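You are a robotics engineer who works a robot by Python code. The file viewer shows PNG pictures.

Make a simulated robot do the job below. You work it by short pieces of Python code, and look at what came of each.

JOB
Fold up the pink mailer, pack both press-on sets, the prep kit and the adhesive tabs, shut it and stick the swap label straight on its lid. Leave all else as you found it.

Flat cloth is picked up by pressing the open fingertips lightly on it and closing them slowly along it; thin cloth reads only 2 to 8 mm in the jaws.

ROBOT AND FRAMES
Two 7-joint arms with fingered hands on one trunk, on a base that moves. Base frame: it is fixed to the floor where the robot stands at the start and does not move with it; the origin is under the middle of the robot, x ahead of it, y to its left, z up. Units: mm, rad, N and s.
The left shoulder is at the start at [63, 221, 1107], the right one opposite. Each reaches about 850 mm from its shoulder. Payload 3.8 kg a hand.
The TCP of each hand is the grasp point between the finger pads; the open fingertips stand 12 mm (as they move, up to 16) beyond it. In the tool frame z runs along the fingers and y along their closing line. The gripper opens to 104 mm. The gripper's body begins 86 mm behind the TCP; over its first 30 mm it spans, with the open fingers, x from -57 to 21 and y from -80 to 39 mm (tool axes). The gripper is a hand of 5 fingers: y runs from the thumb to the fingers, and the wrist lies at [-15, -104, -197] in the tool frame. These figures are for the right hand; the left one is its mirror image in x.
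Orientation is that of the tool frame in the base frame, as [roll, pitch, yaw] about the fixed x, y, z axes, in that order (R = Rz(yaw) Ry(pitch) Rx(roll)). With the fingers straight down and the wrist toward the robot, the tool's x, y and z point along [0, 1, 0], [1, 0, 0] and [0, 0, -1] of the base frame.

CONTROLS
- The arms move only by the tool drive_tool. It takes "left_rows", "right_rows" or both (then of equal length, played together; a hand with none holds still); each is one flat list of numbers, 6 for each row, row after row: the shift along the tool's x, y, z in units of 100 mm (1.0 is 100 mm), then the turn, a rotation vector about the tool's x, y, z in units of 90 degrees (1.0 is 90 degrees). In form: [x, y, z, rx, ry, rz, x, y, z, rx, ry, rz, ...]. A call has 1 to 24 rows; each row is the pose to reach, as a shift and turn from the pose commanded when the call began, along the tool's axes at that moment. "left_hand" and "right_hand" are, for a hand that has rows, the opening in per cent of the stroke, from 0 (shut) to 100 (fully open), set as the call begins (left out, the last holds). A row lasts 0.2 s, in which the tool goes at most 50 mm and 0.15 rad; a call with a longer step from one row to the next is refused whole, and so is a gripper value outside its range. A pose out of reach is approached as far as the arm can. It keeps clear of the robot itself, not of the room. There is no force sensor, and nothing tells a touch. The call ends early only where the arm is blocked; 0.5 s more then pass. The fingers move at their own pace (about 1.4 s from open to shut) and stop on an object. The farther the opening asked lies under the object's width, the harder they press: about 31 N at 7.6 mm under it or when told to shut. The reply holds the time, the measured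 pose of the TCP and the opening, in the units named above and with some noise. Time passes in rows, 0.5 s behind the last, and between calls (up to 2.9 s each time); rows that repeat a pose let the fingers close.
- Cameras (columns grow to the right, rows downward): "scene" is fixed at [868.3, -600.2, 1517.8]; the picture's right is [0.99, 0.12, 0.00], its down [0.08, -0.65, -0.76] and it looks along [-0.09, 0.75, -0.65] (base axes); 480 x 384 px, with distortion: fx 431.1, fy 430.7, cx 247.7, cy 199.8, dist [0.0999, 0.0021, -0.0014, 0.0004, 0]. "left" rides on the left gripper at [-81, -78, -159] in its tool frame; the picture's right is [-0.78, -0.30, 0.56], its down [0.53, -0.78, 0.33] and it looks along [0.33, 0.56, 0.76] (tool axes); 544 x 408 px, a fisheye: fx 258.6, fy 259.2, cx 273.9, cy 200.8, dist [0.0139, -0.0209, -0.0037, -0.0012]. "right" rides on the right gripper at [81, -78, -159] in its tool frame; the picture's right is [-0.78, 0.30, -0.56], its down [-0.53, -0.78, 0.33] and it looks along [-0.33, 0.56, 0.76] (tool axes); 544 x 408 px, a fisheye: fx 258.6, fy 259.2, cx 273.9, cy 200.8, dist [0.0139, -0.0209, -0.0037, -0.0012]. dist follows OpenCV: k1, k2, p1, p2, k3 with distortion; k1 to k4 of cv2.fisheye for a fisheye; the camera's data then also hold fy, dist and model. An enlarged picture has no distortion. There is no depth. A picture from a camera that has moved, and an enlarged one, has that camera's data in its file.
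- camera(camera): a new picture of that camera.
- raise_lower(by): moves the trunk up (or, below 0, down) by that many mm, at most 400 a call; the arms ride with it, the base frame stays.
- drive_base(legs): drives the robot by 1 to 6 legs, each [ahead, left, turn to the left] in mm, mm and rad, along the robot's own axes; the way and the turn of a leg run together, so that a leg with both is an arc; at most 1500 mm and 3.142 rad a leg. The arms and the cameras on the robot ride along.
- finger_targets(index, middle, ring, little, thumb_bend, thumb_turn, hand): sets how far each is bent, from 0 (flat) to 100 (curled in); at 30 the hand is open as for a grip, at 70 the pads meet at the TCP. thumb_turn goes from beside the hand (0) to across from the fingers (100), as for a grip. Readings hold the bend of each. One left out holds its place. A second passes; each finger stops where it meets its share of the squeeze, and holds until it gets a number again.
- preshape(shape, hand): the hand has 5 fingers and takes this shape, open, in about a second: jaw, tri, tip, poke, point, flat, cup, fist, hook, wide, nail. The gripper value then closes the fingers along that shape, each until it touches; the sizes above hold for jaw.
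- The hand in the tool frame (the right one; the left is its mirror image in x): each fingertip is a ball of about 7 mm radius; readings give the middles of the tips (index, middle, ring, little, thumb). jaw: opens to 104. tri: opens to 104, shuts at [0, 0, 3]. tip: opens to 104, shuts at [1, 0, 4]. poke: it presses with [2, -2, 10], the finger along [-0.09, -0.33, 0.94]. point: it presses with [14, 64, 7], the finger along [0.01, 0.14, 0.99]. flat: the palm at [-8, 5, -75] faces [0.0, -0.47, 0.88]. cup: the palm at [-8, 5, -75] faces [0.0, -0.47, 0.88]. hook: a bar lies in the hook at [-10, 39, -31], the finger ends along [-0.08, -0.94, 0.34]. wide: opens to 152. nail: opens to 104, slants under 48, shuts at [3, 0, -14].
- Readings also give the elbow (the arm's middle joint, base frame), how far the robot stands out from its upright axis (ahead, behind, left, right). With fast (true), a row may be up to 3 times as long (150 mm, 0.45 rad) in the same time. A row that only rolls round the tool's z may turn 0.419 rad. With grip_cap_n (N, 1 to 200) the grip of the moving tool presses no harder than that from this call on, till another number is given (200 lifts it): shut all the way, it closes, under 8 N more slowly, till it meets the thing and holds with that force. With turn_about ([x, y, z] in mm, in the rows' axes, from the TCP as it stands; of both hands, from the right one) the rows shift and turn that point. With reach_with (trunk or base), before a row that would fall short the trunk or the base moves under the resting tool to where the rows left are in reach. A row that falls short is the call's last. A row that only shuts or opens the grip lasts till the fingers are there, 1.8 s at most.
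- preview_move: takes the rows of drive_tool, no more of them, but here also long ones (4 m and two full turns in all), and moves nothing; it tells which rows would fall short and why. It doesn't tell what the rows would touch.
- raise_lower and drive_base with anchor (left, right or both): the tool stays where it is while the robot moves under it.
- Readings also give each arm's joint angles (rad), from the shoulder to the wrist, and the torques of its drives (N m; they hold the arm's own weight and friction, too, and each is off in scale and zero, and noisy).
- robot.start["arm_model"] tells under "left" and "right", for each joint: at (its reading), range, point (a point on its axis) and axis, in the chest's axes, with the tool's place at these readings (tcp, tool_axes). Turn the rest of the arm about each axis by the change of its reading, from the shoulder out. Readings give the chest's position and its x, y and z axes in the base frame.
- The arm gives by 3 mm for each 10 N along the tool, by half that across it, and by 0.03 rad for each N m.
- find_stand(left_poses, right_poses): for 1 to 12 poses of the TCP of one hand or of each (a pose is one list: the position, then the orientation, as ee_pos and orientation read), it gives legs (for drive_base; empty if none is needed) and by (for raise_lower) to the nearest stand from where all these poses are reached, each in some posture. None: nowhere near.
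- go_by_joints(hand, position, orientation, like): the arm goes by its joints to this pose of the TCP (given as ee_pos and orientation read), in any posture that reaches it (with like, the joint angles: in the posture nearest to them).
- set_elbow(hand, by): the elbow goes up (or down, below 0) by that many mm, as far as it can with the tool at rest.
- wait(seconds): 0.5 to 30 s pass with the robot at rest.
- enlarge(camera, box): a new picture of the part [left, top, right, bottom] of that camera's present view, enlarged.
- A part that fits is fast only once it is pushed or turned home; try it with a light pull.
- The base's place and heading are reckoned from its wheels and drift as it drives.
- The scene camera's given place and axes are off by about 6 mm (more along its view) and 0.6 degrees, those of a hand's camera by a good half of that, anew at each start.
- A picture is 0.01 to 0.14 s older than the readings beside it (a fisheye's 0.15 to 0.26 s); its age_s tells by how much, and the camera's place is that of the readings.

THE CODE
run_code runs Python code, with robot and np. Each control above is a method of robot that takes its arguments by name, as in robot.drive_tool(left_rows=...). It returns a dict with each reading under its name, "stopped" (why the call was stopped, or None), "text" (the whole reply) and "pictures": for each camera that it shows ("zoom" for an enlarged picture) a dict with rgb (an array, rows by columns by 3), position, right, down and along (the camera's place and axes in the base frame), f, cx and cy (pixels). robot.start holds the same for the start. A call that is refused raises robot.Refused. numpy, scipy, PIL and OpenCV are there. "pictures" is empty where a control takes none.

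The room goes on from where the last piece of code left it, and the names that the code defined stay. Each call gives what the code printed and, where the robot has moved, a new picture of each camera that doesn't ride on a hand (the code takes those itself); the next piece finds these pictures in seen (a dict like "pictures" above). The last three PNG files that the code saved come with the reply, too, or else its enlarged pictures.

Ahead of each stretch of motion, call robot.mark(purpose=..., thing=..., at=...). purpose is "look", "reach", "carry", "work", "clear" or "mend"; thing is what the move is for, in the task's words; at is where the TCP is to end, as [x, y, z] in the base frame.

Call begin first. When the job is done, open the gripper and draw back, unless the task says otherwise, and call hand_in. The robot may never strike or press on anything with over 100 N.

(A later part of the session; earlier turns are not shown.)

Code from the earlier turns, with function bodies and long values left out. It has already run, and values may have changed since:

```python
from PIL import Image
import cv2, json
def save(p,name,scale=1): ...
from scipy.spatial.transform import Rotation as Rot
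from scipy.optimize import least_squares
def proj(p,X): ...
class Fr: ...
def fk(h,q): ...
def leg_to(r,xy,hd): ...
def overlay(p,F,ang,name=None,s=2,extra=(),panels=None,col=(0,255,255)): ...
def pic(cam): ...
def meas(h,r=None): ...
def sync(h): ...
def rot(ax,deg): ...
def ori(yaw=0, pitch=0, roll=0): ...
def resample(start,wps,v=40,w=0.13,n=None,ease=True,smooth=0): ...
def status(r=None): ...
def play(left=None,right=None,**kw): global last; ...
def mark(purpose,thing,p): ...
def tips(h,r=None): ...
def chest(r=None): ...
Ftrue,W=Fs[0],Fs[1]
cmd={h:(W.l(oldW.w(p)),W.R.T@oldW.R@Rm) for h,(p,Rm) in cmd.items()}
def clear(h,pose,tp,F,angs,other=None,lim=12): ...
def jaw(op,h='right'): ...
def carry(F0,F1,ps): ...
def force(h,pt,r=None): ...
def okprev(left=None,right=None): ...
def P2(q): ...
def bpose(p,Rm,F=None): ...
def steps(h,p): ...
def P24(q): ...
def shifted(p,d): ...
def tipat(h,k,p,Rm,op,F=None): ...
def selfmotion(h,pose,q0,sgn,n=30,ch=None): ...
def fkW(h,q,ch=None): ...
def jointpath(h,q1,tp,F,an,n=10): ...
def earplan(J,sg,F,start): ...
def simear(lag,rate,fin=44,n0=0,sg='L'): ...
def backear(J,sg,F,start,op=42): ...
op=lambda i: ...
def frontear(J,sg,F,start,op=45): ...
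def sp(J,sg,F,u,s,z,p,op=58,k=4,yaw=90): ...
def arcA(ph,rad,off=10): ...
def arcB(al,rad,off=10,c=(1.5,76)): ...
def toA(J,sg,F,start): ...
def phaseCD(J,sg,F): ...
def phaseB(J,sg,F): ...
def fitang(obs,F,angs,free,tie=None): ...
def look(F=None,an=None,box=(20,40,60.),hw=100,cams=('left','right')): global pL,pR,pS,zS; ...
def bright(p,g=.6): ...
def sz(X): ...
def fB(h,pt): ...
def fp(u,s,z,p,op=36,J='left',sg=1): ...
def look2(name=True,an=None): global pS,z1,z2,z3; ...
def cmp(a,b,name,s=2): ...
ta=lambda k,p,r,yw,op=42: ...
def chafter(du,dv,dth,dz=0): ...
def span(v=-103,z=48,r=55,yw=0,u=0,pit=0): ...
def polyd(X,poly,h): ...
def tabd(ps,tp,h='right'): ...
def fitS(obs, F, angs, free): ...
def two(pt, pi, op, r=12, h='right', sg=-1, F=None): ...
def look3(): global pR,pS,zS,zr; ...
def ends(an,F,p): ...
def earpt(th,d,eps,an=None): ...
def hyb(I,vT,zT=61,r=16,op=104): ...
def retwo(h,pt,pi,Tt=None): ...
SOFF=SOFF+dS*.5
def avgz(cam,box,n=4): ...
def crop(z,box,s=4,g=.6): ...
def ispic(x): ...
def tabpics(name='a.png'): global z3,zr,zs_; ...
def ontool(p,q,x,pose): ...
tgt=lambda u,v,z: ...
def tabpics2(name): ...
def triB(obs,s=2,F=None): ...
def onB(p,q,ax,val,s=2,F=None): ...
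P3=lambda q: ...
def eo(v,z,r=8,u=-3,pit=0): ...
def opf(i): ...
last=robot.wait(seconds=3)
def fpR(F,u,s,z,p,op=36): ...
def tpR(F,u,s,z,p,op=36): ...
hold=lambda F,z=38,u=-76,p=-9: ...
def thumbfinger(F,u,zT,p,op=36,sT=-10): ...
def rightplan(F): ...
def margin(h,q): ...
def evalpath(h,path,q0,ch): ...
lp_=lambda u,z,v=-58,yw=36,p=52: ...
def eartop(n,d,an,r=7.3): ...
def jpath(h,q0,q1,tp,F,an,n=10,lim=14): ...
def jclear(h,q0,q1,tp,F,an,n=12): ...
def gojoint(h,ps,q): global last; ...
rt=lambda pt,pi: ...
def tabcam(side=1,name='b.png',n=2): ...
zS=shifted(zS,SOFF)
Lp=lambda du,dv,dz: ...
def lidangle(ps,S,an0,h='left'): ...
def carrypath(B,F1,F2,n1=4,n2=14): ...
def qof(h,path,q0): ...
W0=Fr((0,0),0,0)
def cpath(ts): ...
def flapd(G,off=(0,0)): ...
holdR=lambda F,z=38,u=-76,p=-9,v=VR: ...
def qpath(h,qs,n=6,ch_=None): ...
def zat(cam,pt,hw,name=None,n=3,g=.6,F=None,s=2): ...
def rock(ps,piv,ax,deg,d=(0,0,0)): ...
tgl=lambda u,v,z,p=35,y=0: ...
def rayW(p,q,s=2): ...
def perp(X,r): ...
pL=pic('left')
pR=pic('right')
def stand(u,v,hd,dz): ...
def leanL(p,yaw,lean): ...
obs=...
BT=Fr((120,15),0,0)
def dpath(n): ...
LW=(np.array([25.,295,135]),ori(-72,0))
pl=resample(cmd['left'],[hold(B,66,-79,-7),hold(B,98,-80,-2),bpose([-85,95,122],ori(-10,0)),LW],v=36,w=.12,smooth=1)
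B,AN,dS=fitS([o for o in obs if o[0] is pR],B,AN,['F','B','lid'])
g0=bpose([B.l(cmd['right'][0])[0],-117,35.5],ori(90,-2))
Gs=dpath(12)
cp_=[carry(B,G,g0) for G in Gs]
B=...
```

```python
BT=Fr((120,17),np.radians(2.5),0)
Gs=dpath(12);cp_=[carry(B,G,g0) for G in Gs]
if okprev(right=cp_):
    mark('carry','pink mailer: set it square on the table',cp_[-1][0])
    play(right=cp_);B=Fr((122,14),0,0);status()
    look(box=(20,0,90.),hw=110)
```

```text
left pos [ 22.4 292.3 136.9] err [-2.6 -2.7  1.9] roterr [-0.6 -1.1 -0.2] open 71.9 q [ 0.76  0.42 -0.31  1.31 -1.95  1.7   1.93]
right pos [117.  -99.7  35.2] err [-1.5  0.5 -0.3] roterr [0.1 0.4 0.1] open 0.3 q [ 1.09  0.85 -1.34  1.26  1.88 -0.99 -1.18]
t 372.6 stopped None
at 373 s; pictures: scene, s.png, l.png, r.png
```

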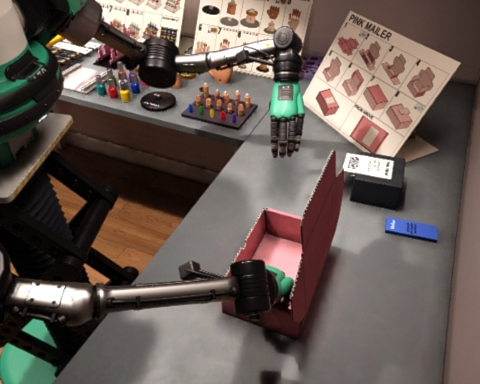

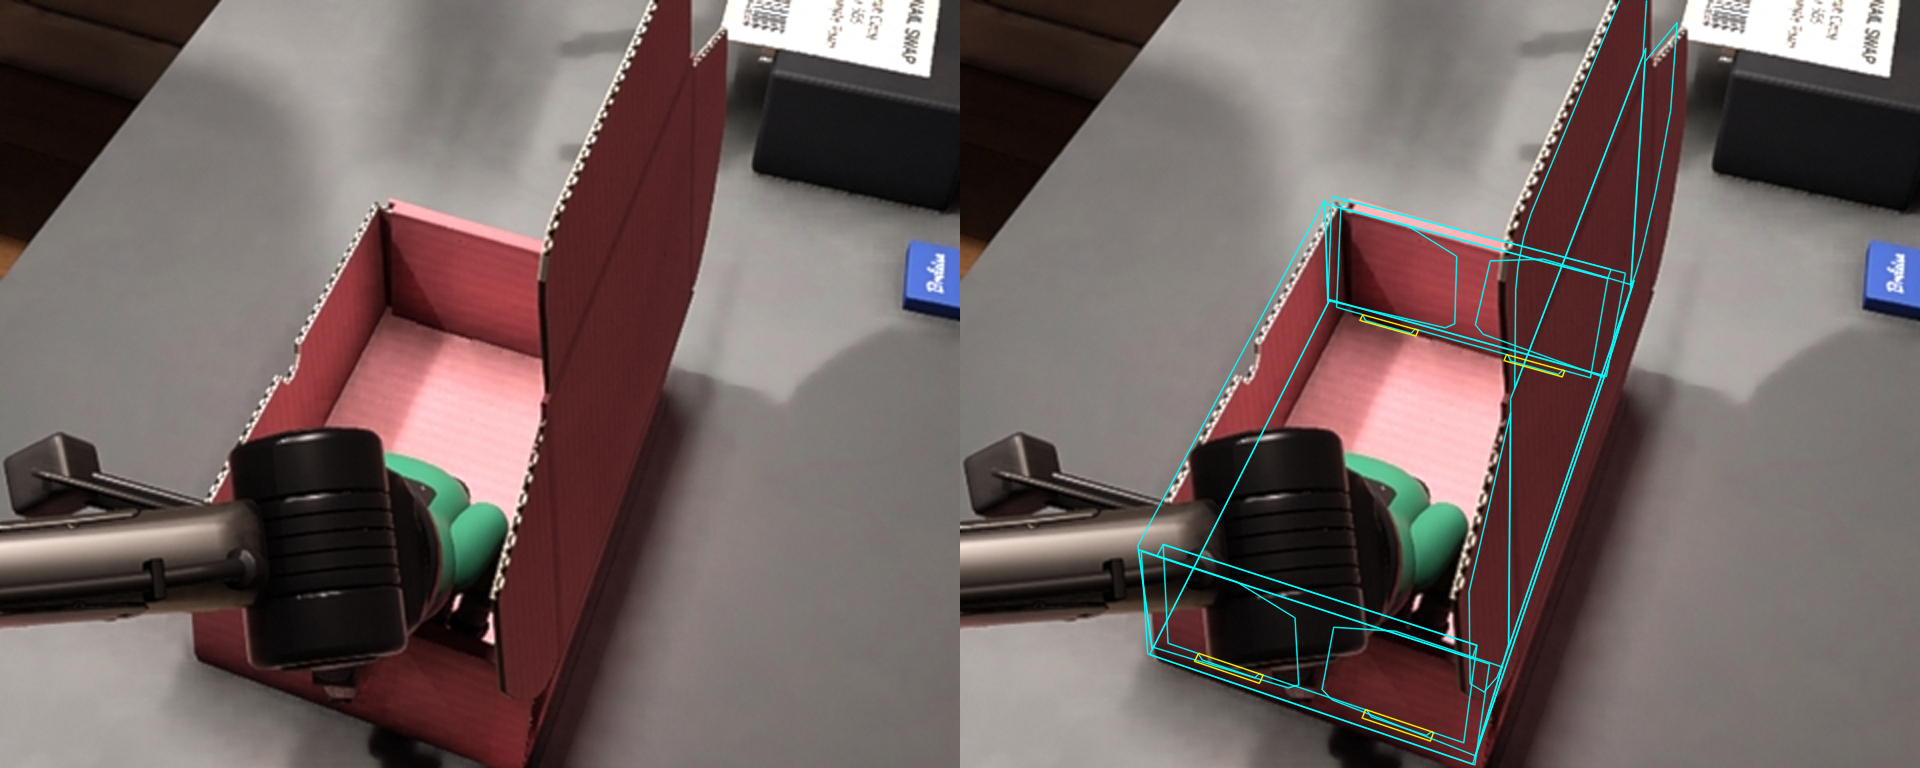

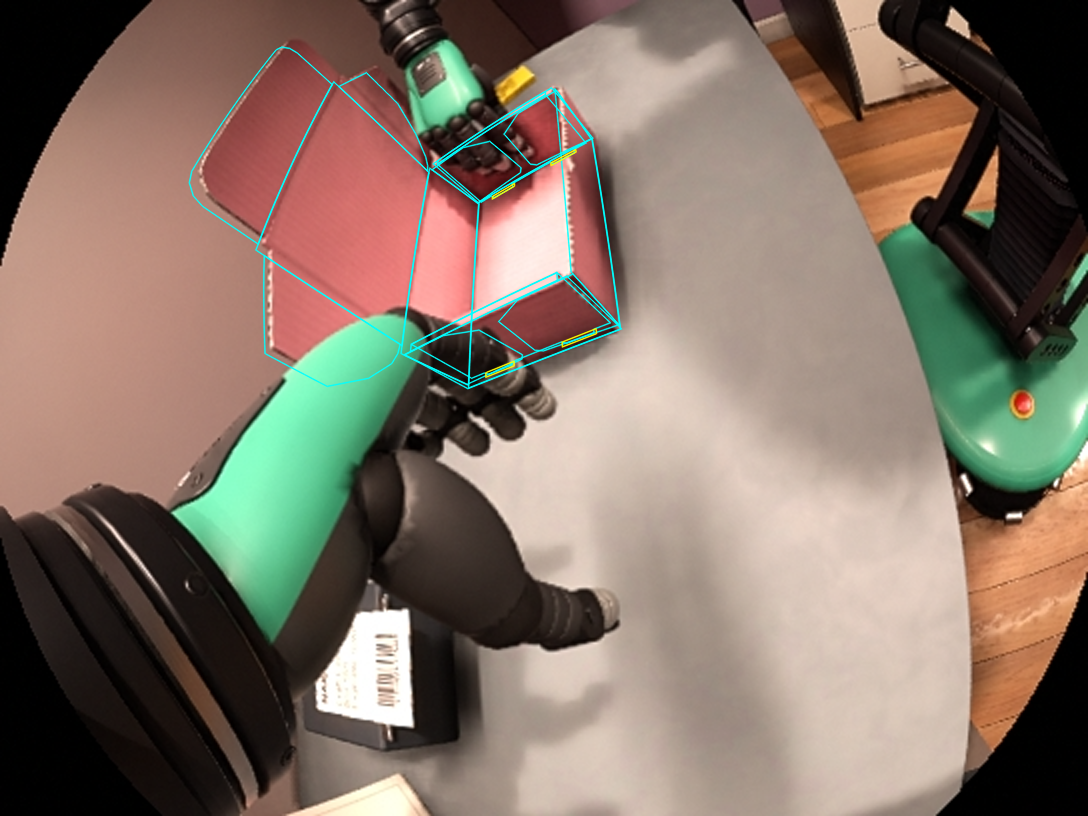

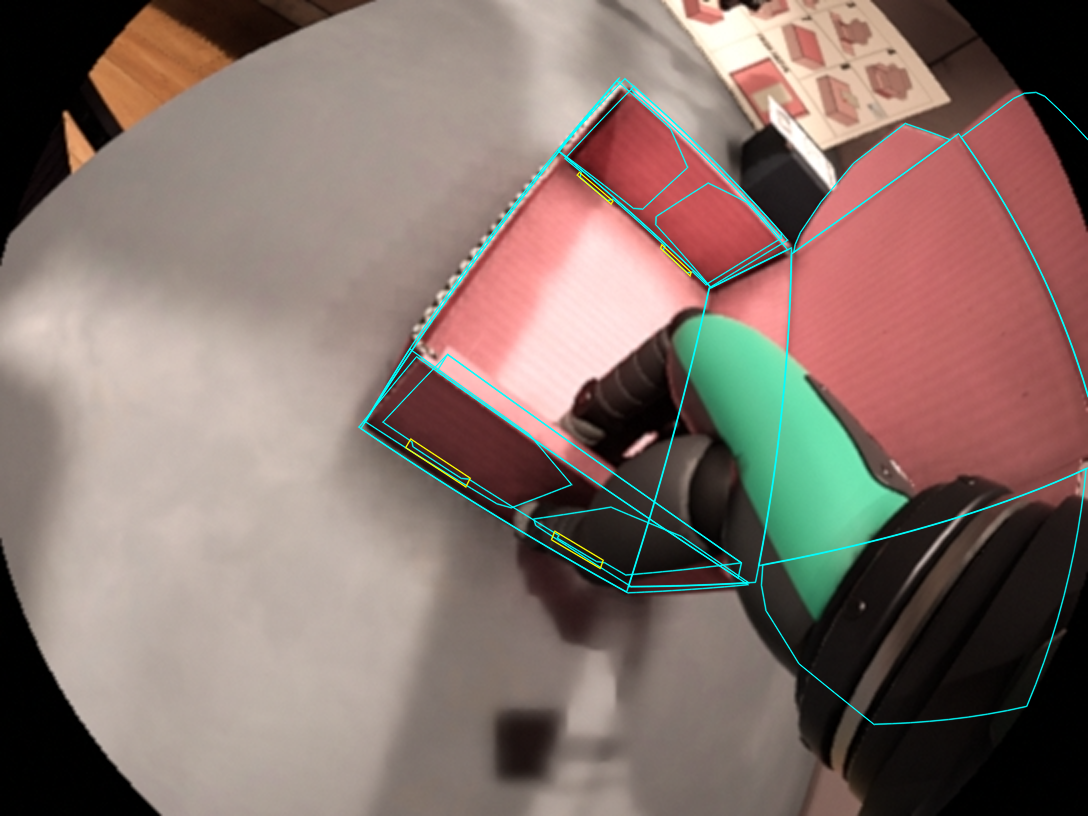

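```python
obs=[(zS,'F',[[-147.5,115.7]],P2((378,207))),(zS,'base',[[-75.5,-118.5,-1]],P2((196,657))),(zS,'dL',[[262.9,171.1]],P2((727,30))),(zS,'dR',[[262.9,-171.1]],P2((496,600))),(zS,'lid',[[292.3,-108]],P2((545,401))),(zS,'base',[[-73.6,111,0]],P2((392,311))),
(pR,'base',[[-75.5,-118.5,-1]],P2((366,422))),(pR,'F',[[-147.5,-115.7]],P2((413,335))),(pR,'F',[[-147.5,115.7]],P2((620,82))),(pR,'dL',[[262.9,171.1]],P2((904,124))),(pR,'base',[[73.6,111,0]],P2((708,287))),
(pL,'base',[[-75.5,118.5,-1]],P2((621,329))),(pL,'dL',[[262.9,171.1]],P2((271,347))),(pL,'F',[[-147.5,-115.7]],P2((560,89)))]
B,AN,dS=fitS(obs,B,AN,['F','B','lid'])
c0=cmd['right'];up=lambda ps,d:(ps[0]+np.array(d,float),ps[1])
RW=(np.array([175.,-278,135]),ori(4,6))
pr=[c0]+resample(c0,[up(c0,[-2,0,35]),up(c0,[-6,-6,72]),(np.array([112.,-190,125]),ori(66,2)),(np.array([135.,-255,135]),ori(30,4)),RW],v=40,w=.135,smooth=1)
print(len(pr),[clear('right',ps,jaw(o_),B,AN,None,10) for ps,o_ in zip(pr,[30,45,60,75,90]+[104]*30)])
if okprev(right=pr):
    mark('reach','press-on set coral',RW[0])
    play(right=pr,right_hand=100,grip_cap_n=200);status()
    pR=pic('right');overlay(pR,B,AN,'r.png',2);pR0=pR
    zr0=zat('right',[345,-300,10],75,'a.png',F=W0,g=.8)
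```

```text
pose [122.2  14.4] -1.1 dS [-7.6  1.5  0.1] {'F': 86.1, 'B': 84.1, 'lid': 14.6} res [2.4 1.5 0.5 2.4 1.4 4.5 4.2 2.1 2.6 2.4 5.4 2.7 3.3 3.1]
16 ['iR/index:9 oR/thumb:10', '', '', '', '', 'dR/little:10', 'dR/little:7', '', '', '', '', '', '', '', '', '']
left pos [ 23.  292.3 137.1] err [-2.  -2.7  2.1] roterr [-0.6 -1.1 -0.2] open 71.9 q [ 0.76  0.42 -0.31  1.31 -1.95  1.7   1.93]
right pos [ 175.  -278.8  135.7] err [ 0.  -0.8  0.7] roterr [0.2 0.1 0. ] open 99.1 q [ 1.15  1.39 -1.38  1.81  0.82 -0.77  0.95]
t 381.2 stopped None
at 381 s; pictures: scene, r.png, a.png
```

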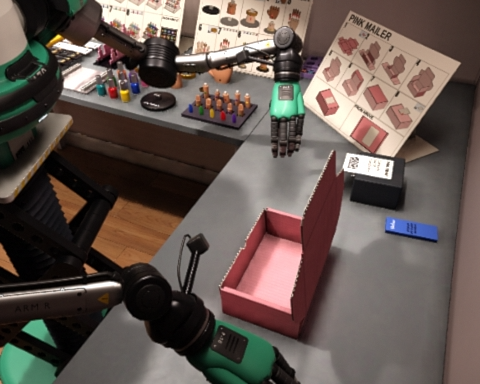

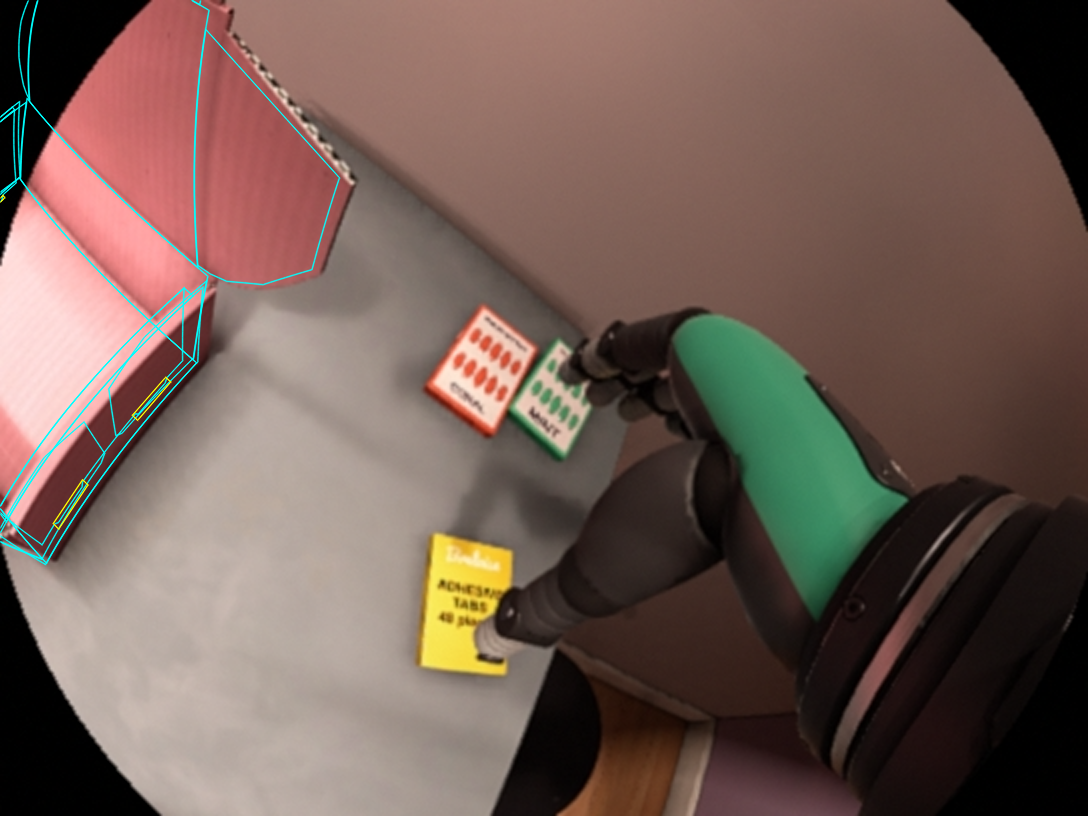

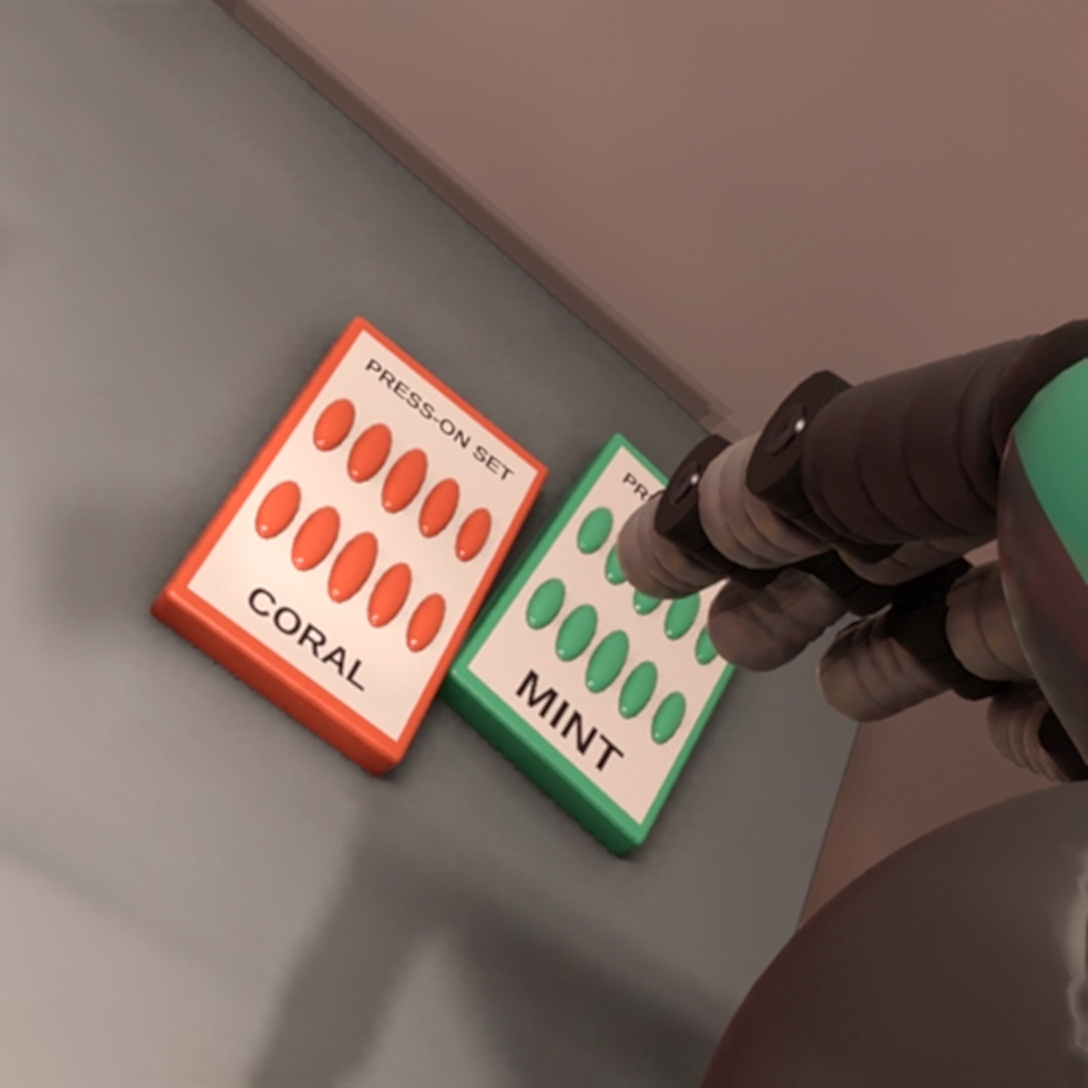

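```python
def fitbox(obs,x0,zt=-1.8,fix={}):
    # obs: (pic,px,(sx,sy,top)); x: cu,cv,yaw,L,Wd,h
    def X(x,s): return np.r_[x[:2]+rot('z',x[2])[:2,:2]@[s[0]*x[3]/2,s[1]*x[4]/2],zt+x[5]*s[2]]
    def f(x):
        o=[]
        for p,q,s in obs: P=X(x,s);o+=list((proj(p,P[None])[0]-((np.array(q)+.5)/2-.5))*np.linalg.norm(P-p['position'])/p['f'])
        return np.r_[o,[(x[k]-v)*3 for k,v in fix.items()]]
    so=least_squares(f,np.array(x0,float));print(so.x.round(1),'res',np.abs(so.fun).max().round(1));return so.x
CO=fitbox([(zr0,(359,316),(1,1,1)),(zr0,(549,470),(1,-1,1)),(zr0,(394,763),(-1,-1,1)),(zr0,(164,591),(-1,1,1)),(zr0,(150,612),(-1,1,0)),(zr0,(378,778),(-1,-1,0))],[335,-268,0,90,56,15])
MI=fitbox([(zr0,(616,433),(1,1,1)),(zr0,(640,846),(-1,-1,1)),(zr0,(451,674),(-1,1,1)),(zr0,(437,694),(-1,1,0)),(zr0,(620,856),(-1,-1,0))],[355,-330,-7,90,56,15],fix={3:CO[3],4:CO[4]})
x0,y0,h0=last['robot x, y, heading']
tgtxy=W.w(np.array([-366.,45,0]))[:2];leg=leg_to(last,tgtxy,W.a);print(leg)
```

```text
[ 324.7 -262.2   -1.5   95.5   57.     7.7] res 0.4
[ 347.3 -326.3   -7.1   95.5   56.9    7.2] res 0.9
[83.15305762646982, 60.60096623939282, -0.26620301076403574]
at 381 s; pictures: none, as the robot has not moved
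```

```python
mark('reach','press-on set coral',RW[0])
last=robot.drive_base(legs=[leg],anchor='both');print(last['stopped'],[l for l in last['text'].split('\n') if ':' not in l[:32]],last['robot x, y, heading'],last['clock'])
if not last['stopped']:
    last=robot.raise_lower(by=-155,anchor='both');print(last['stopped'],[l for l in last['text'].split('\n') if ':' not in l[:32]])
status();print(chest()[0].round(),last['trunk travel left (down, up)'],last['left_elbow'],last['right_elbow'])
sync('left');sync('right')
look(box=(20,0,90.),hw=110)
```

```text
None [] [389.4, 126.6, -0.207] 383.8
None []
left pos [ 17.9 298.5 135.9] err [-7.1  3.5  0.9] roterr [-0.5 -1.3  0.2] open 71.9 q [ 0.54  0.75  0.24  2.23 -1.55  1.92  2.63]
right pos [ 178.8 -270.5  135.6] err [3.8 7.5 0.6] roterr [ 0.1 -0.   0.5] open 99.1 q [ 1.49  1.46 -1.11  2.07  1.21 -1.09  0.61]
t 386.7 stopped None
[-332.   48.  284.] [-160.0, 296.0] [640.0, 505.3, 888.9] [414.7, -398.4, 1070.5]
at 387 s; pictures: scene, s.png, l.png, r.png
```

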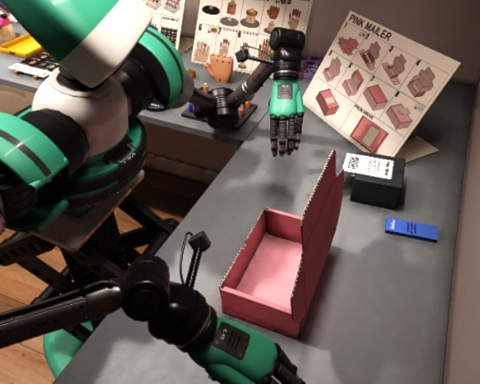

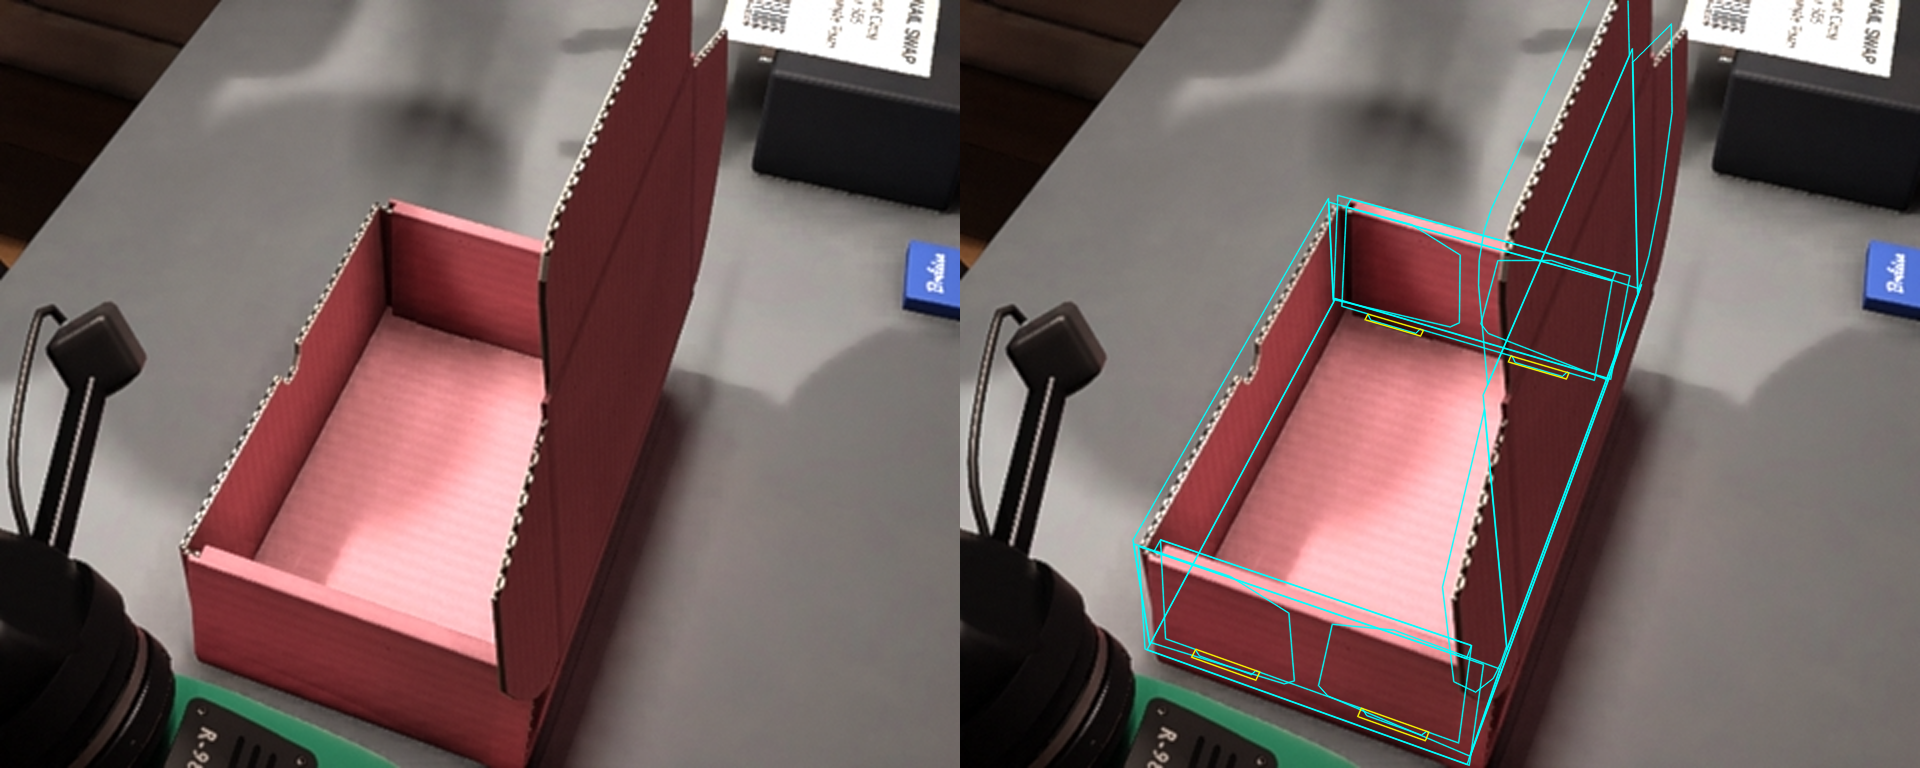

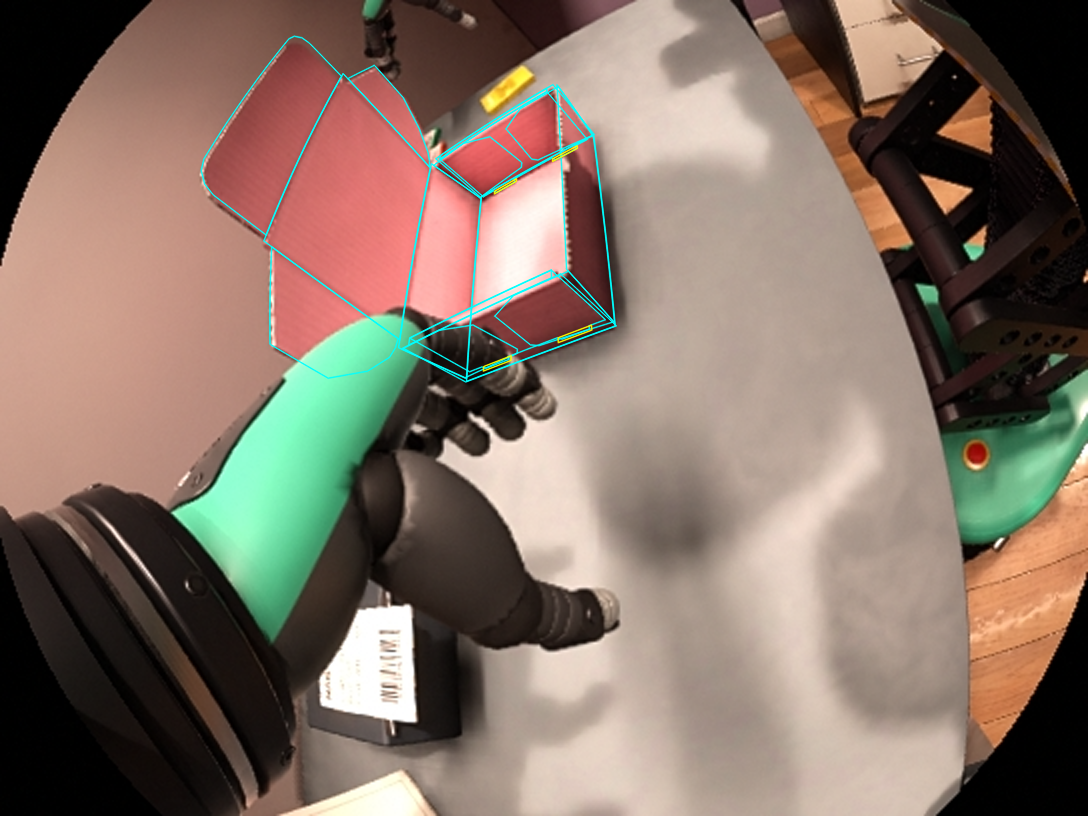

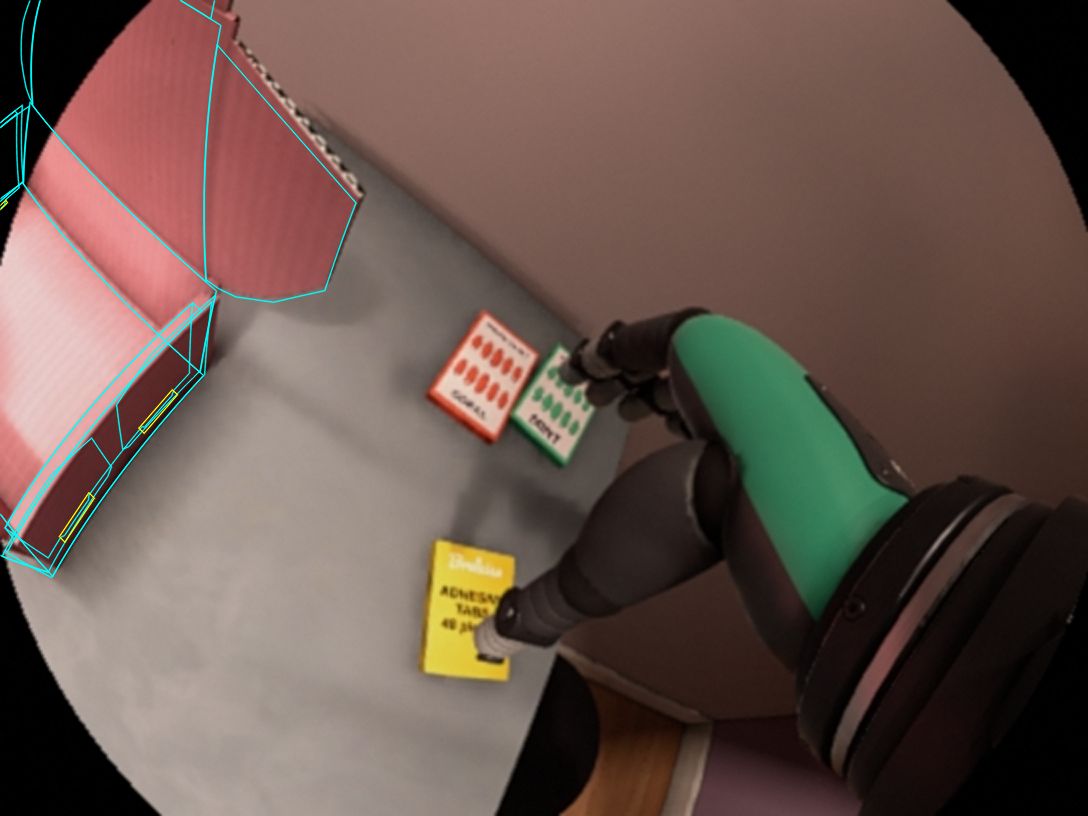

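```python
print(W.l(np.array(last['left_elbow'])).round(),W.l(np.array(last['right_elbow'])).round(),last['left_joint torques'],force('left',W.l(np.array(last['left_elbow']))))
z=avgz('scene',[150,50,290,162],3);z['rgb']=z['rgb'].astype(np.uint8);save(bright(z,.7),'a.png',3)
save({'rgb':cv2.resize(bright(pS0,.7)['rgb'][50:162,150:290],None,fx=8,fy=8,interpolation=cv2.INTER_CUBIC)},'b.png') if 'pS0' in globals() else None
import glob,os
fs=sorted(glob.glob('/workdir/runs/start0/*scene*.png'),key=os.path.getmtime);print(len(fs),fs[:2],fs[-8:])
```

```text
[-208.  472.   87.] [-225. -459.  268.] [7.33, 5.77, 4.17, 2.3, 0.12, -0.99, -0.23] (array([ -6.1,   0.2, -11. ]), array([ 0.13, -0.46,  0.22, -0.42,  0.06,  0.02,  0.  ]))
0 [] []
at 387 s; pictures: a.png
```

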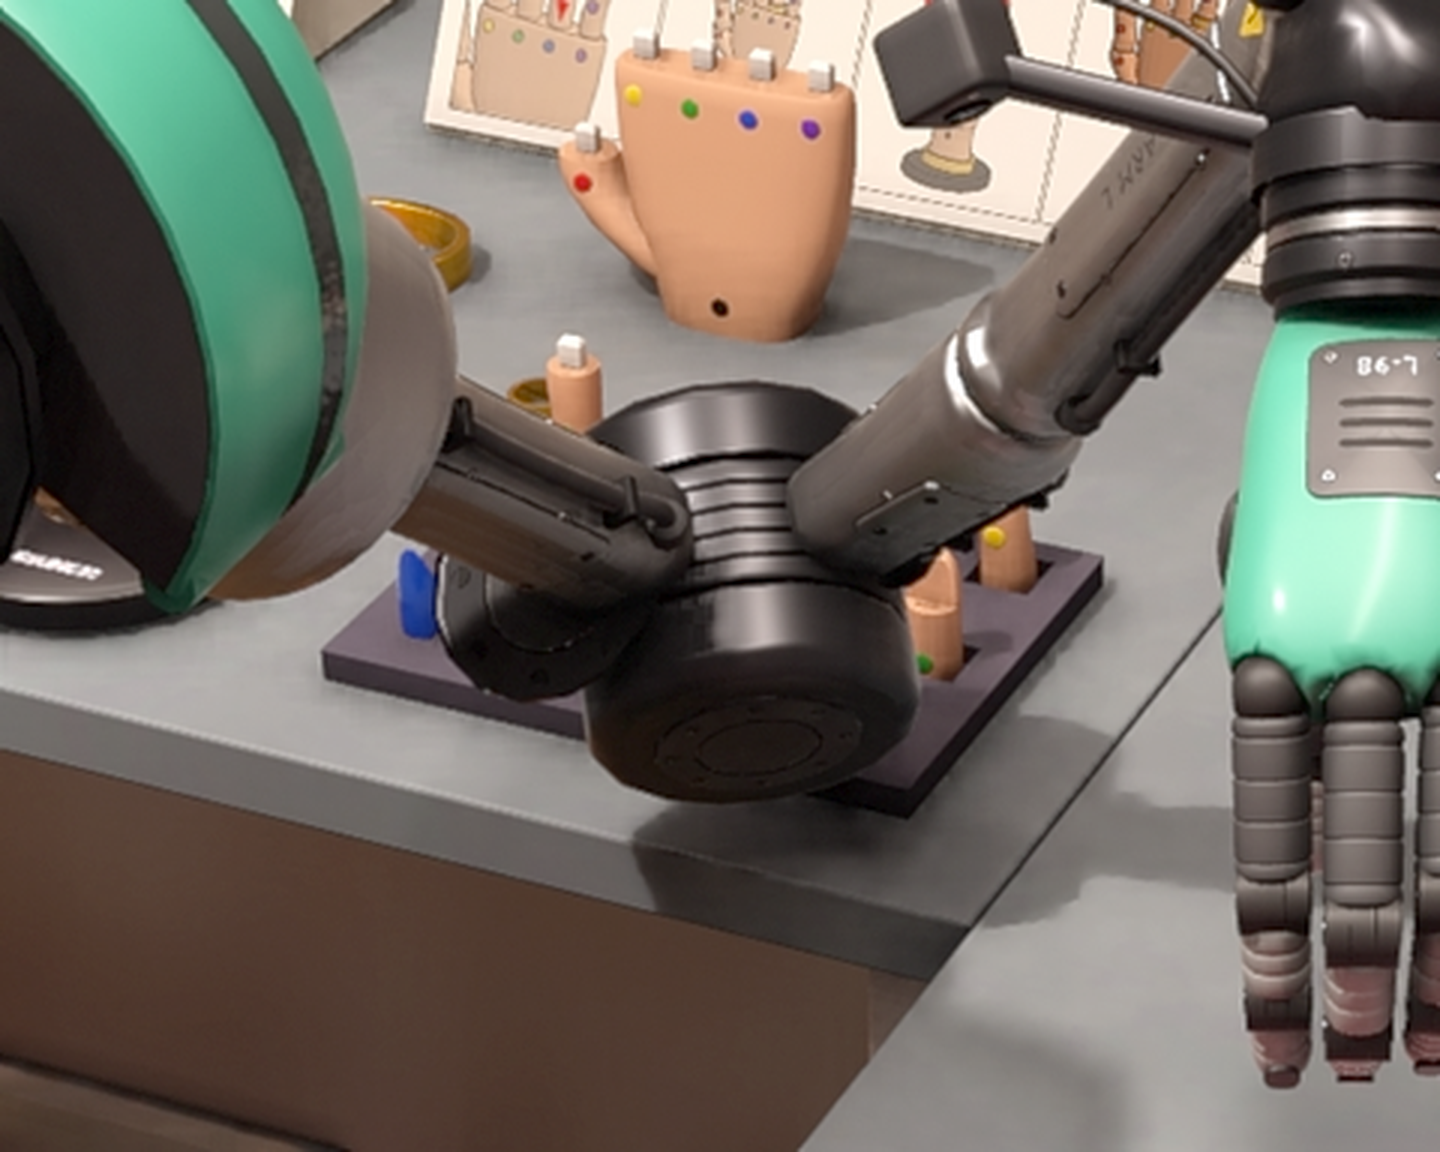

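```python
d='/workdir/runs/start0';fs=sorted(os.listdir(d));print(len(fs),[f for f in fs if 'zoom' not in f][-14:],fs[:5])
print(list(seen.keys()),robot.start['pictures'].keys())
p0=robot.start['pictures']['scene'];p1=pic('scene')
f=lambda p:cv2.resize(bright(p,.7)['rgb'][60:140,165:275],None,fx=9,fy=9,interpolation=cv2.INTER_CUBIC)
Image.fromarray(np.hstack([f(p0),f(p1)])).save('a.png')
pS=shifted(p1,SOFF);zz=shifted(z,SOFF)
print([onB(zz,q,2,z_,s=3,F=W0) for q,z_ in (((325,678),-1.8),((908,818),-1.8),((1103,583),-1.8),((418,636),8),((938,680),8),((1008,592),8))])
```

```text
18 ['a.png', 'b.png', 'c.png', 'card.png', 'cmp1.png', 'l.png', 'now.json', 'pics', 'pr.png', 'printed.txt', 'r.png', 's.png', 'sc.png', 't.png'] ['.link', '.mark', '.new', '.shown', 'a.png']
['scene'] dict_keys(['scene', 'right', 'left'])
[array([-365.9,  522.4,   -1.8]), array([-166.3,  514.5,   -1.8]), array([-160.5,  668. ,   -1.8]), array([-342.2,  541.3,    8. ]), array([-181.4,  576.6,    8. ]), array([-180.7,  635. ,    8. ])]
at 387 s; pictures: a.png
```

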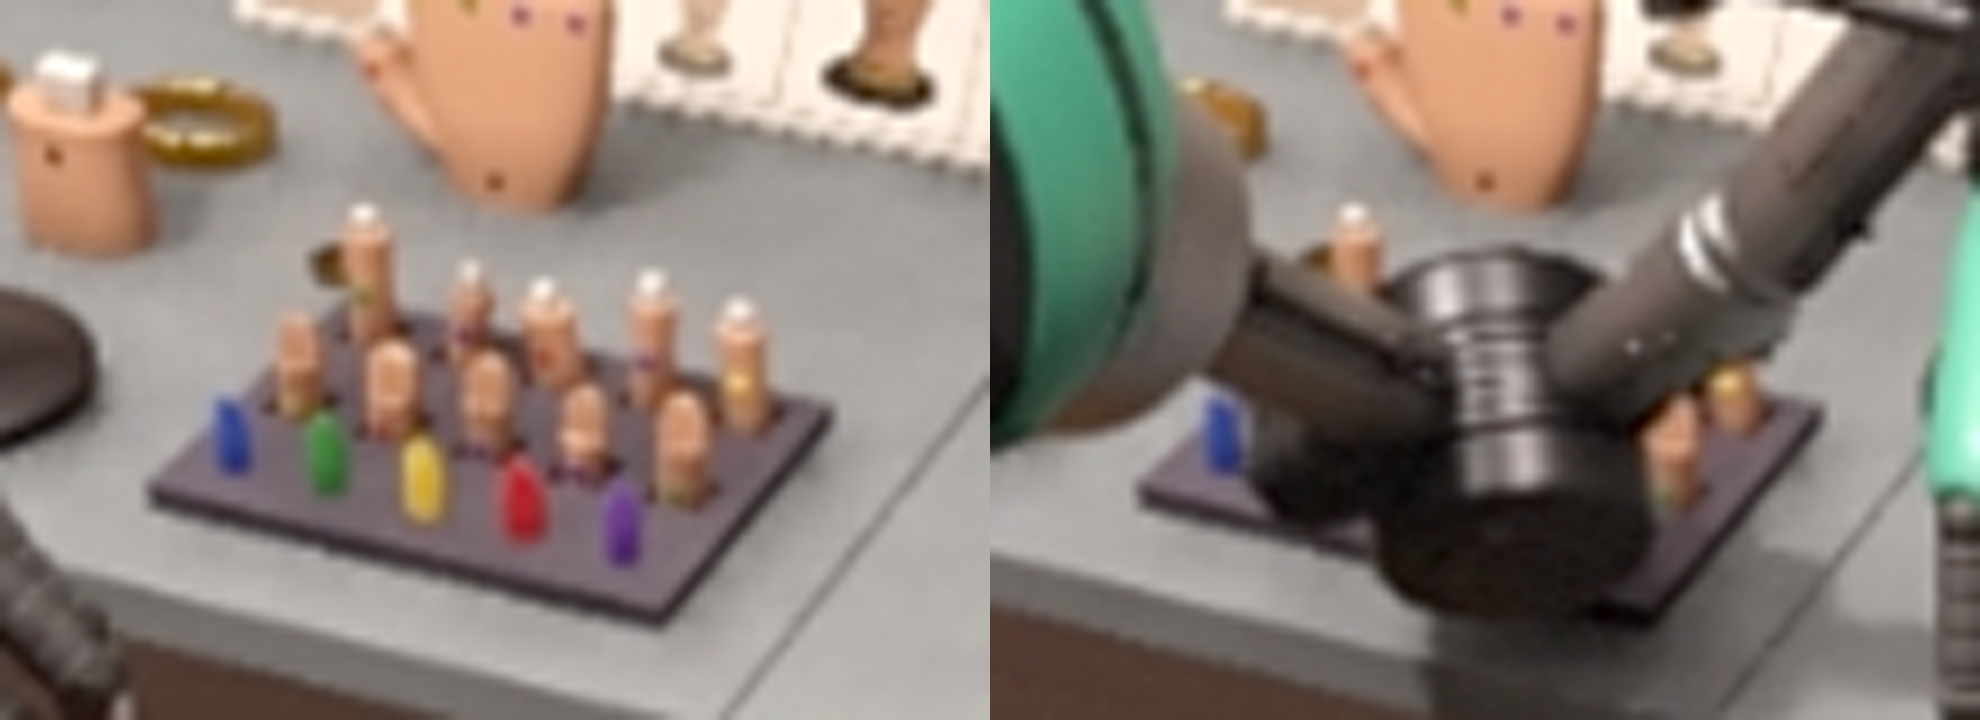

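```python
ch=chest();qL=np.array(last['left_joint angles']);qR=np.array(last['right_joint angles'])
def elbpath(h,path,q0,every=2):
    cp,cR=ch;q=np.array(q0,float);o=[]
    for i,ps in enumerate(path):
        pt=cR.T@(ps[0]-cp);Rt=cR.T@ps[1]
        for it in range(12):
            p,Rm,pts,axs=fk(h,q);e=np.r_[(pt-p)/300,Rot.from_matrix(Rt@Rm.T).as_rotvec()];J=np.vstack([np.cross(axs,p-pts).T/300,axs.T]);q=q+J.T@np.linalg.solve(J@J.T+1e-3*np.eye(6),e)
        if i%every==0 or i==len(path)-1: o.append('%s m%.2f'%((fk(h,q)[2][3]@cR.T+cp).round().astype(int),margin(h,q)))
    print(' '.join(o));return q
print(fkW('left',qL)[1].round())
kB=leanL([355,256,8],-88,20)
path=resample(cmd['left'],[leanL([150,285,150],-76,8),leanL([340,250,120],-88,18),kB],v=30)
q=elbpath('left',path,qL)
q=elbpath('left',resample(kB,[leanL([340,250,120],-88,18),leanL([110,255,125],-90,5),bpose([-5,62,115],ori(-90,0)),bpose([-5,62,10],ori(-90,0))],v=30),q)
```

```text
[[-296.  201.  275.]
 [-297.  270.  275.]
 [-278.  330.  214.]
 [-208.  475.   85.]
 [-129.  466.  159.]
 [  -5.  405.  334.]
 [   7.  373.  291.]]
[-200  474   88] m0.10 [-164  468  104] m0.15 [-129  454  120] m0.19 [-100  435  133] m0.24 [-72 412 152] m0.30 [-44 384 179] m0.37 [-26 357 205] m0.46 [-30 353 186] m0.55 [-30 346 179] m0.61
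[-31 349 181] m0.60 [-28 356 194] m0.51 [-29 363 202] m0.41 [-53 391 166] m0.31 [-77 412 142] m0.23 [-102  429  124] m0.17 [-128  444  111] m0.12 [-109  421  107] m0.14 [-89 391 107] m0.17 [-71 359 110] m0.21 [-80 352  95] m0.27 [-100  358   76] m0.36 [-106  359   71] m0.39
at 387 s; pictures: none, as the robot has not moved
```

```python
zc=shifted(avgz('scene',[300,5,470,165],2),SOFF)
c1=onB(zc,(122,683),2,0,s=3,F=W0);c2=onB(zc,(700,1105),2,0,s=3,F=W0);print(c1,c2)
e=(c2-c1)/np.linalg.norm(c2-c1);Fc=Fr(c1[:2],np.arctan2(e[1],e[0]),0)
t1=onB(zc,(472,45),0,0,s=3,F=Fc);print(t1,Fc.w(t1).round());
r_=rayW(zc,(1252,428),3);f=lambda s:Fc.l(r_[0]+r_[1]*s[0])[1:]-t1[1:];so=least_squares(f,[1400.]);print(Fc.l(r_[0]+r_[1]*so.x[0]).round(),(r_[0]+r_[1]*so.x[0]).round())
def swivel(h,q,dz):
    cp,cR=ch;q=np.array(q,float);ps,pts=fkW(h,q,ch);z0=pts[3][2];pt=cR.T@(ps[0]-cp);Rt=cR.T@ps[1];o=[]
    for it in range(400):
        p,Rm,pts,axs=fk(h,q);e=np.r_[(pt-p)/300,Rot.from_matrix(Rt@Rm.T).as_rotvec()];J=np.vstack([np.cross(axs,p-pts).T/300,axs.T]);n=np.linalg.svd(J)[2][-1]
        el=pts[3]@cR.T+cp;g=((fk(h,q+n*1e-3)[2][3]@cR.T+cp)[2]-el[2])
        if el[2]-z0>dz:break
        if it%8==0:o.append(el.round().astype(int).tolist())
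        q=q+np.linalg.pinv(J)@e+.02*n*np.sign(g)
    print(o,q.round(2));return q
q=swivel('left',qL,130)
q=elbpath('left',path,q)
q=elbpath('left',resample(kB,[leanL([340,250,120],-88,18),leanL([110,255,125],-90,5),bpose([-5,62,115],ori(-90,0)),bpose([-5,62,10],ori(-90,0))],v=30),q)
```

```text
[-37.3 754.    0. ] [261.1 516.5   0. ]
[  0.  155.8 260.7] [ 60. 876. 261.]
[415. 152. 253.] [382. 614. 253.]
[[-208, 475, 85], [-221, 495, 103], [-234, 513, 124], [-245, 529, 147], [-256, 541, 171], [-266, 551, 196]] [ 0.24  1.34  0.27  2.23 -1.21  1.39  2.53]
[-268  561  249] m0.32 [-208  541  205] m0.49 [-159  513  187] m0.50 [-119  484  183] m0.48 [-83 451 188] m0.48 [-51 413 204] m0.50 [-29 376 220] m0.55 [-32 371 201] m0.64 [-31 361 190] m0.61
[-32 365 193] m0.65 [-31 374 209] m0.60 [-33 386 219] m0.52 [-60 423 194] m0.46 [-88 453 180] m0.43 [-117  478  174] m0.41 [-148  501  174] m0.41 [-121  477  166] m0.42 [-92 446 160] m0.43 [-67 411 159] m0.44 [-70 402 144] m0.46 [-85 405 124] m0.53 [-89 405 119] m0.55
at 387 s; pictures: 1296_zoom.png, 1297_zoom.png
```

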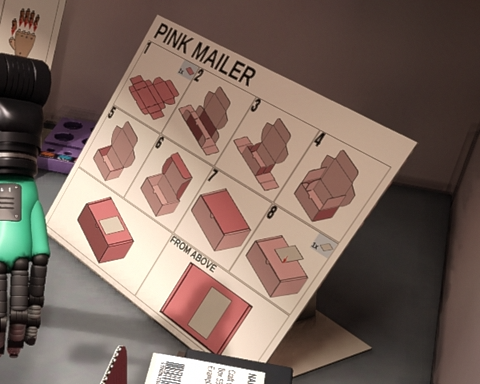

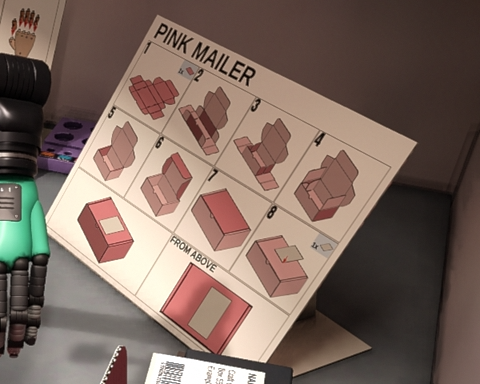

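```python
mark('mend','left elbow away from the side table',cmd['left'][0])
last=robot.set_elbow(hand='left',by=170);print(last['stopped'],W.l(np.array(last['left_elbow'])).round(),[l for l in last['text'].split('\n') if ':' not in l[:32]])
zr0=zat('right',[345,-300,10],75,'a.png',F=W0,g=.8)
z=avgz('scene',[150,50,290,162],3);z['rgb']=z['rgb'].astype(np.uint8);save(bright(z,.7),'b.png',3)
status()
```

```text
None [-280.  563.  248.] []
left pos [ 20.3 299.8 136.4] err [2.5 1.3 0.5] roterr [0. 0. 0.] open 72.0 q [-0.05  1.46  0.52  2.23 -1.12  1.28  2.48]
right pos [ 178.7 -270.   135.1] err [-0.1  0.5 -0.5] roterr [-0.   0.1  0. ] open 99.1 q [ 1.5   1.46 -1.1   2.07  1.21 -1.09  0.61]
t 388.6 stopped None
at 389 s; pictures: scene, a.png, b.png
```

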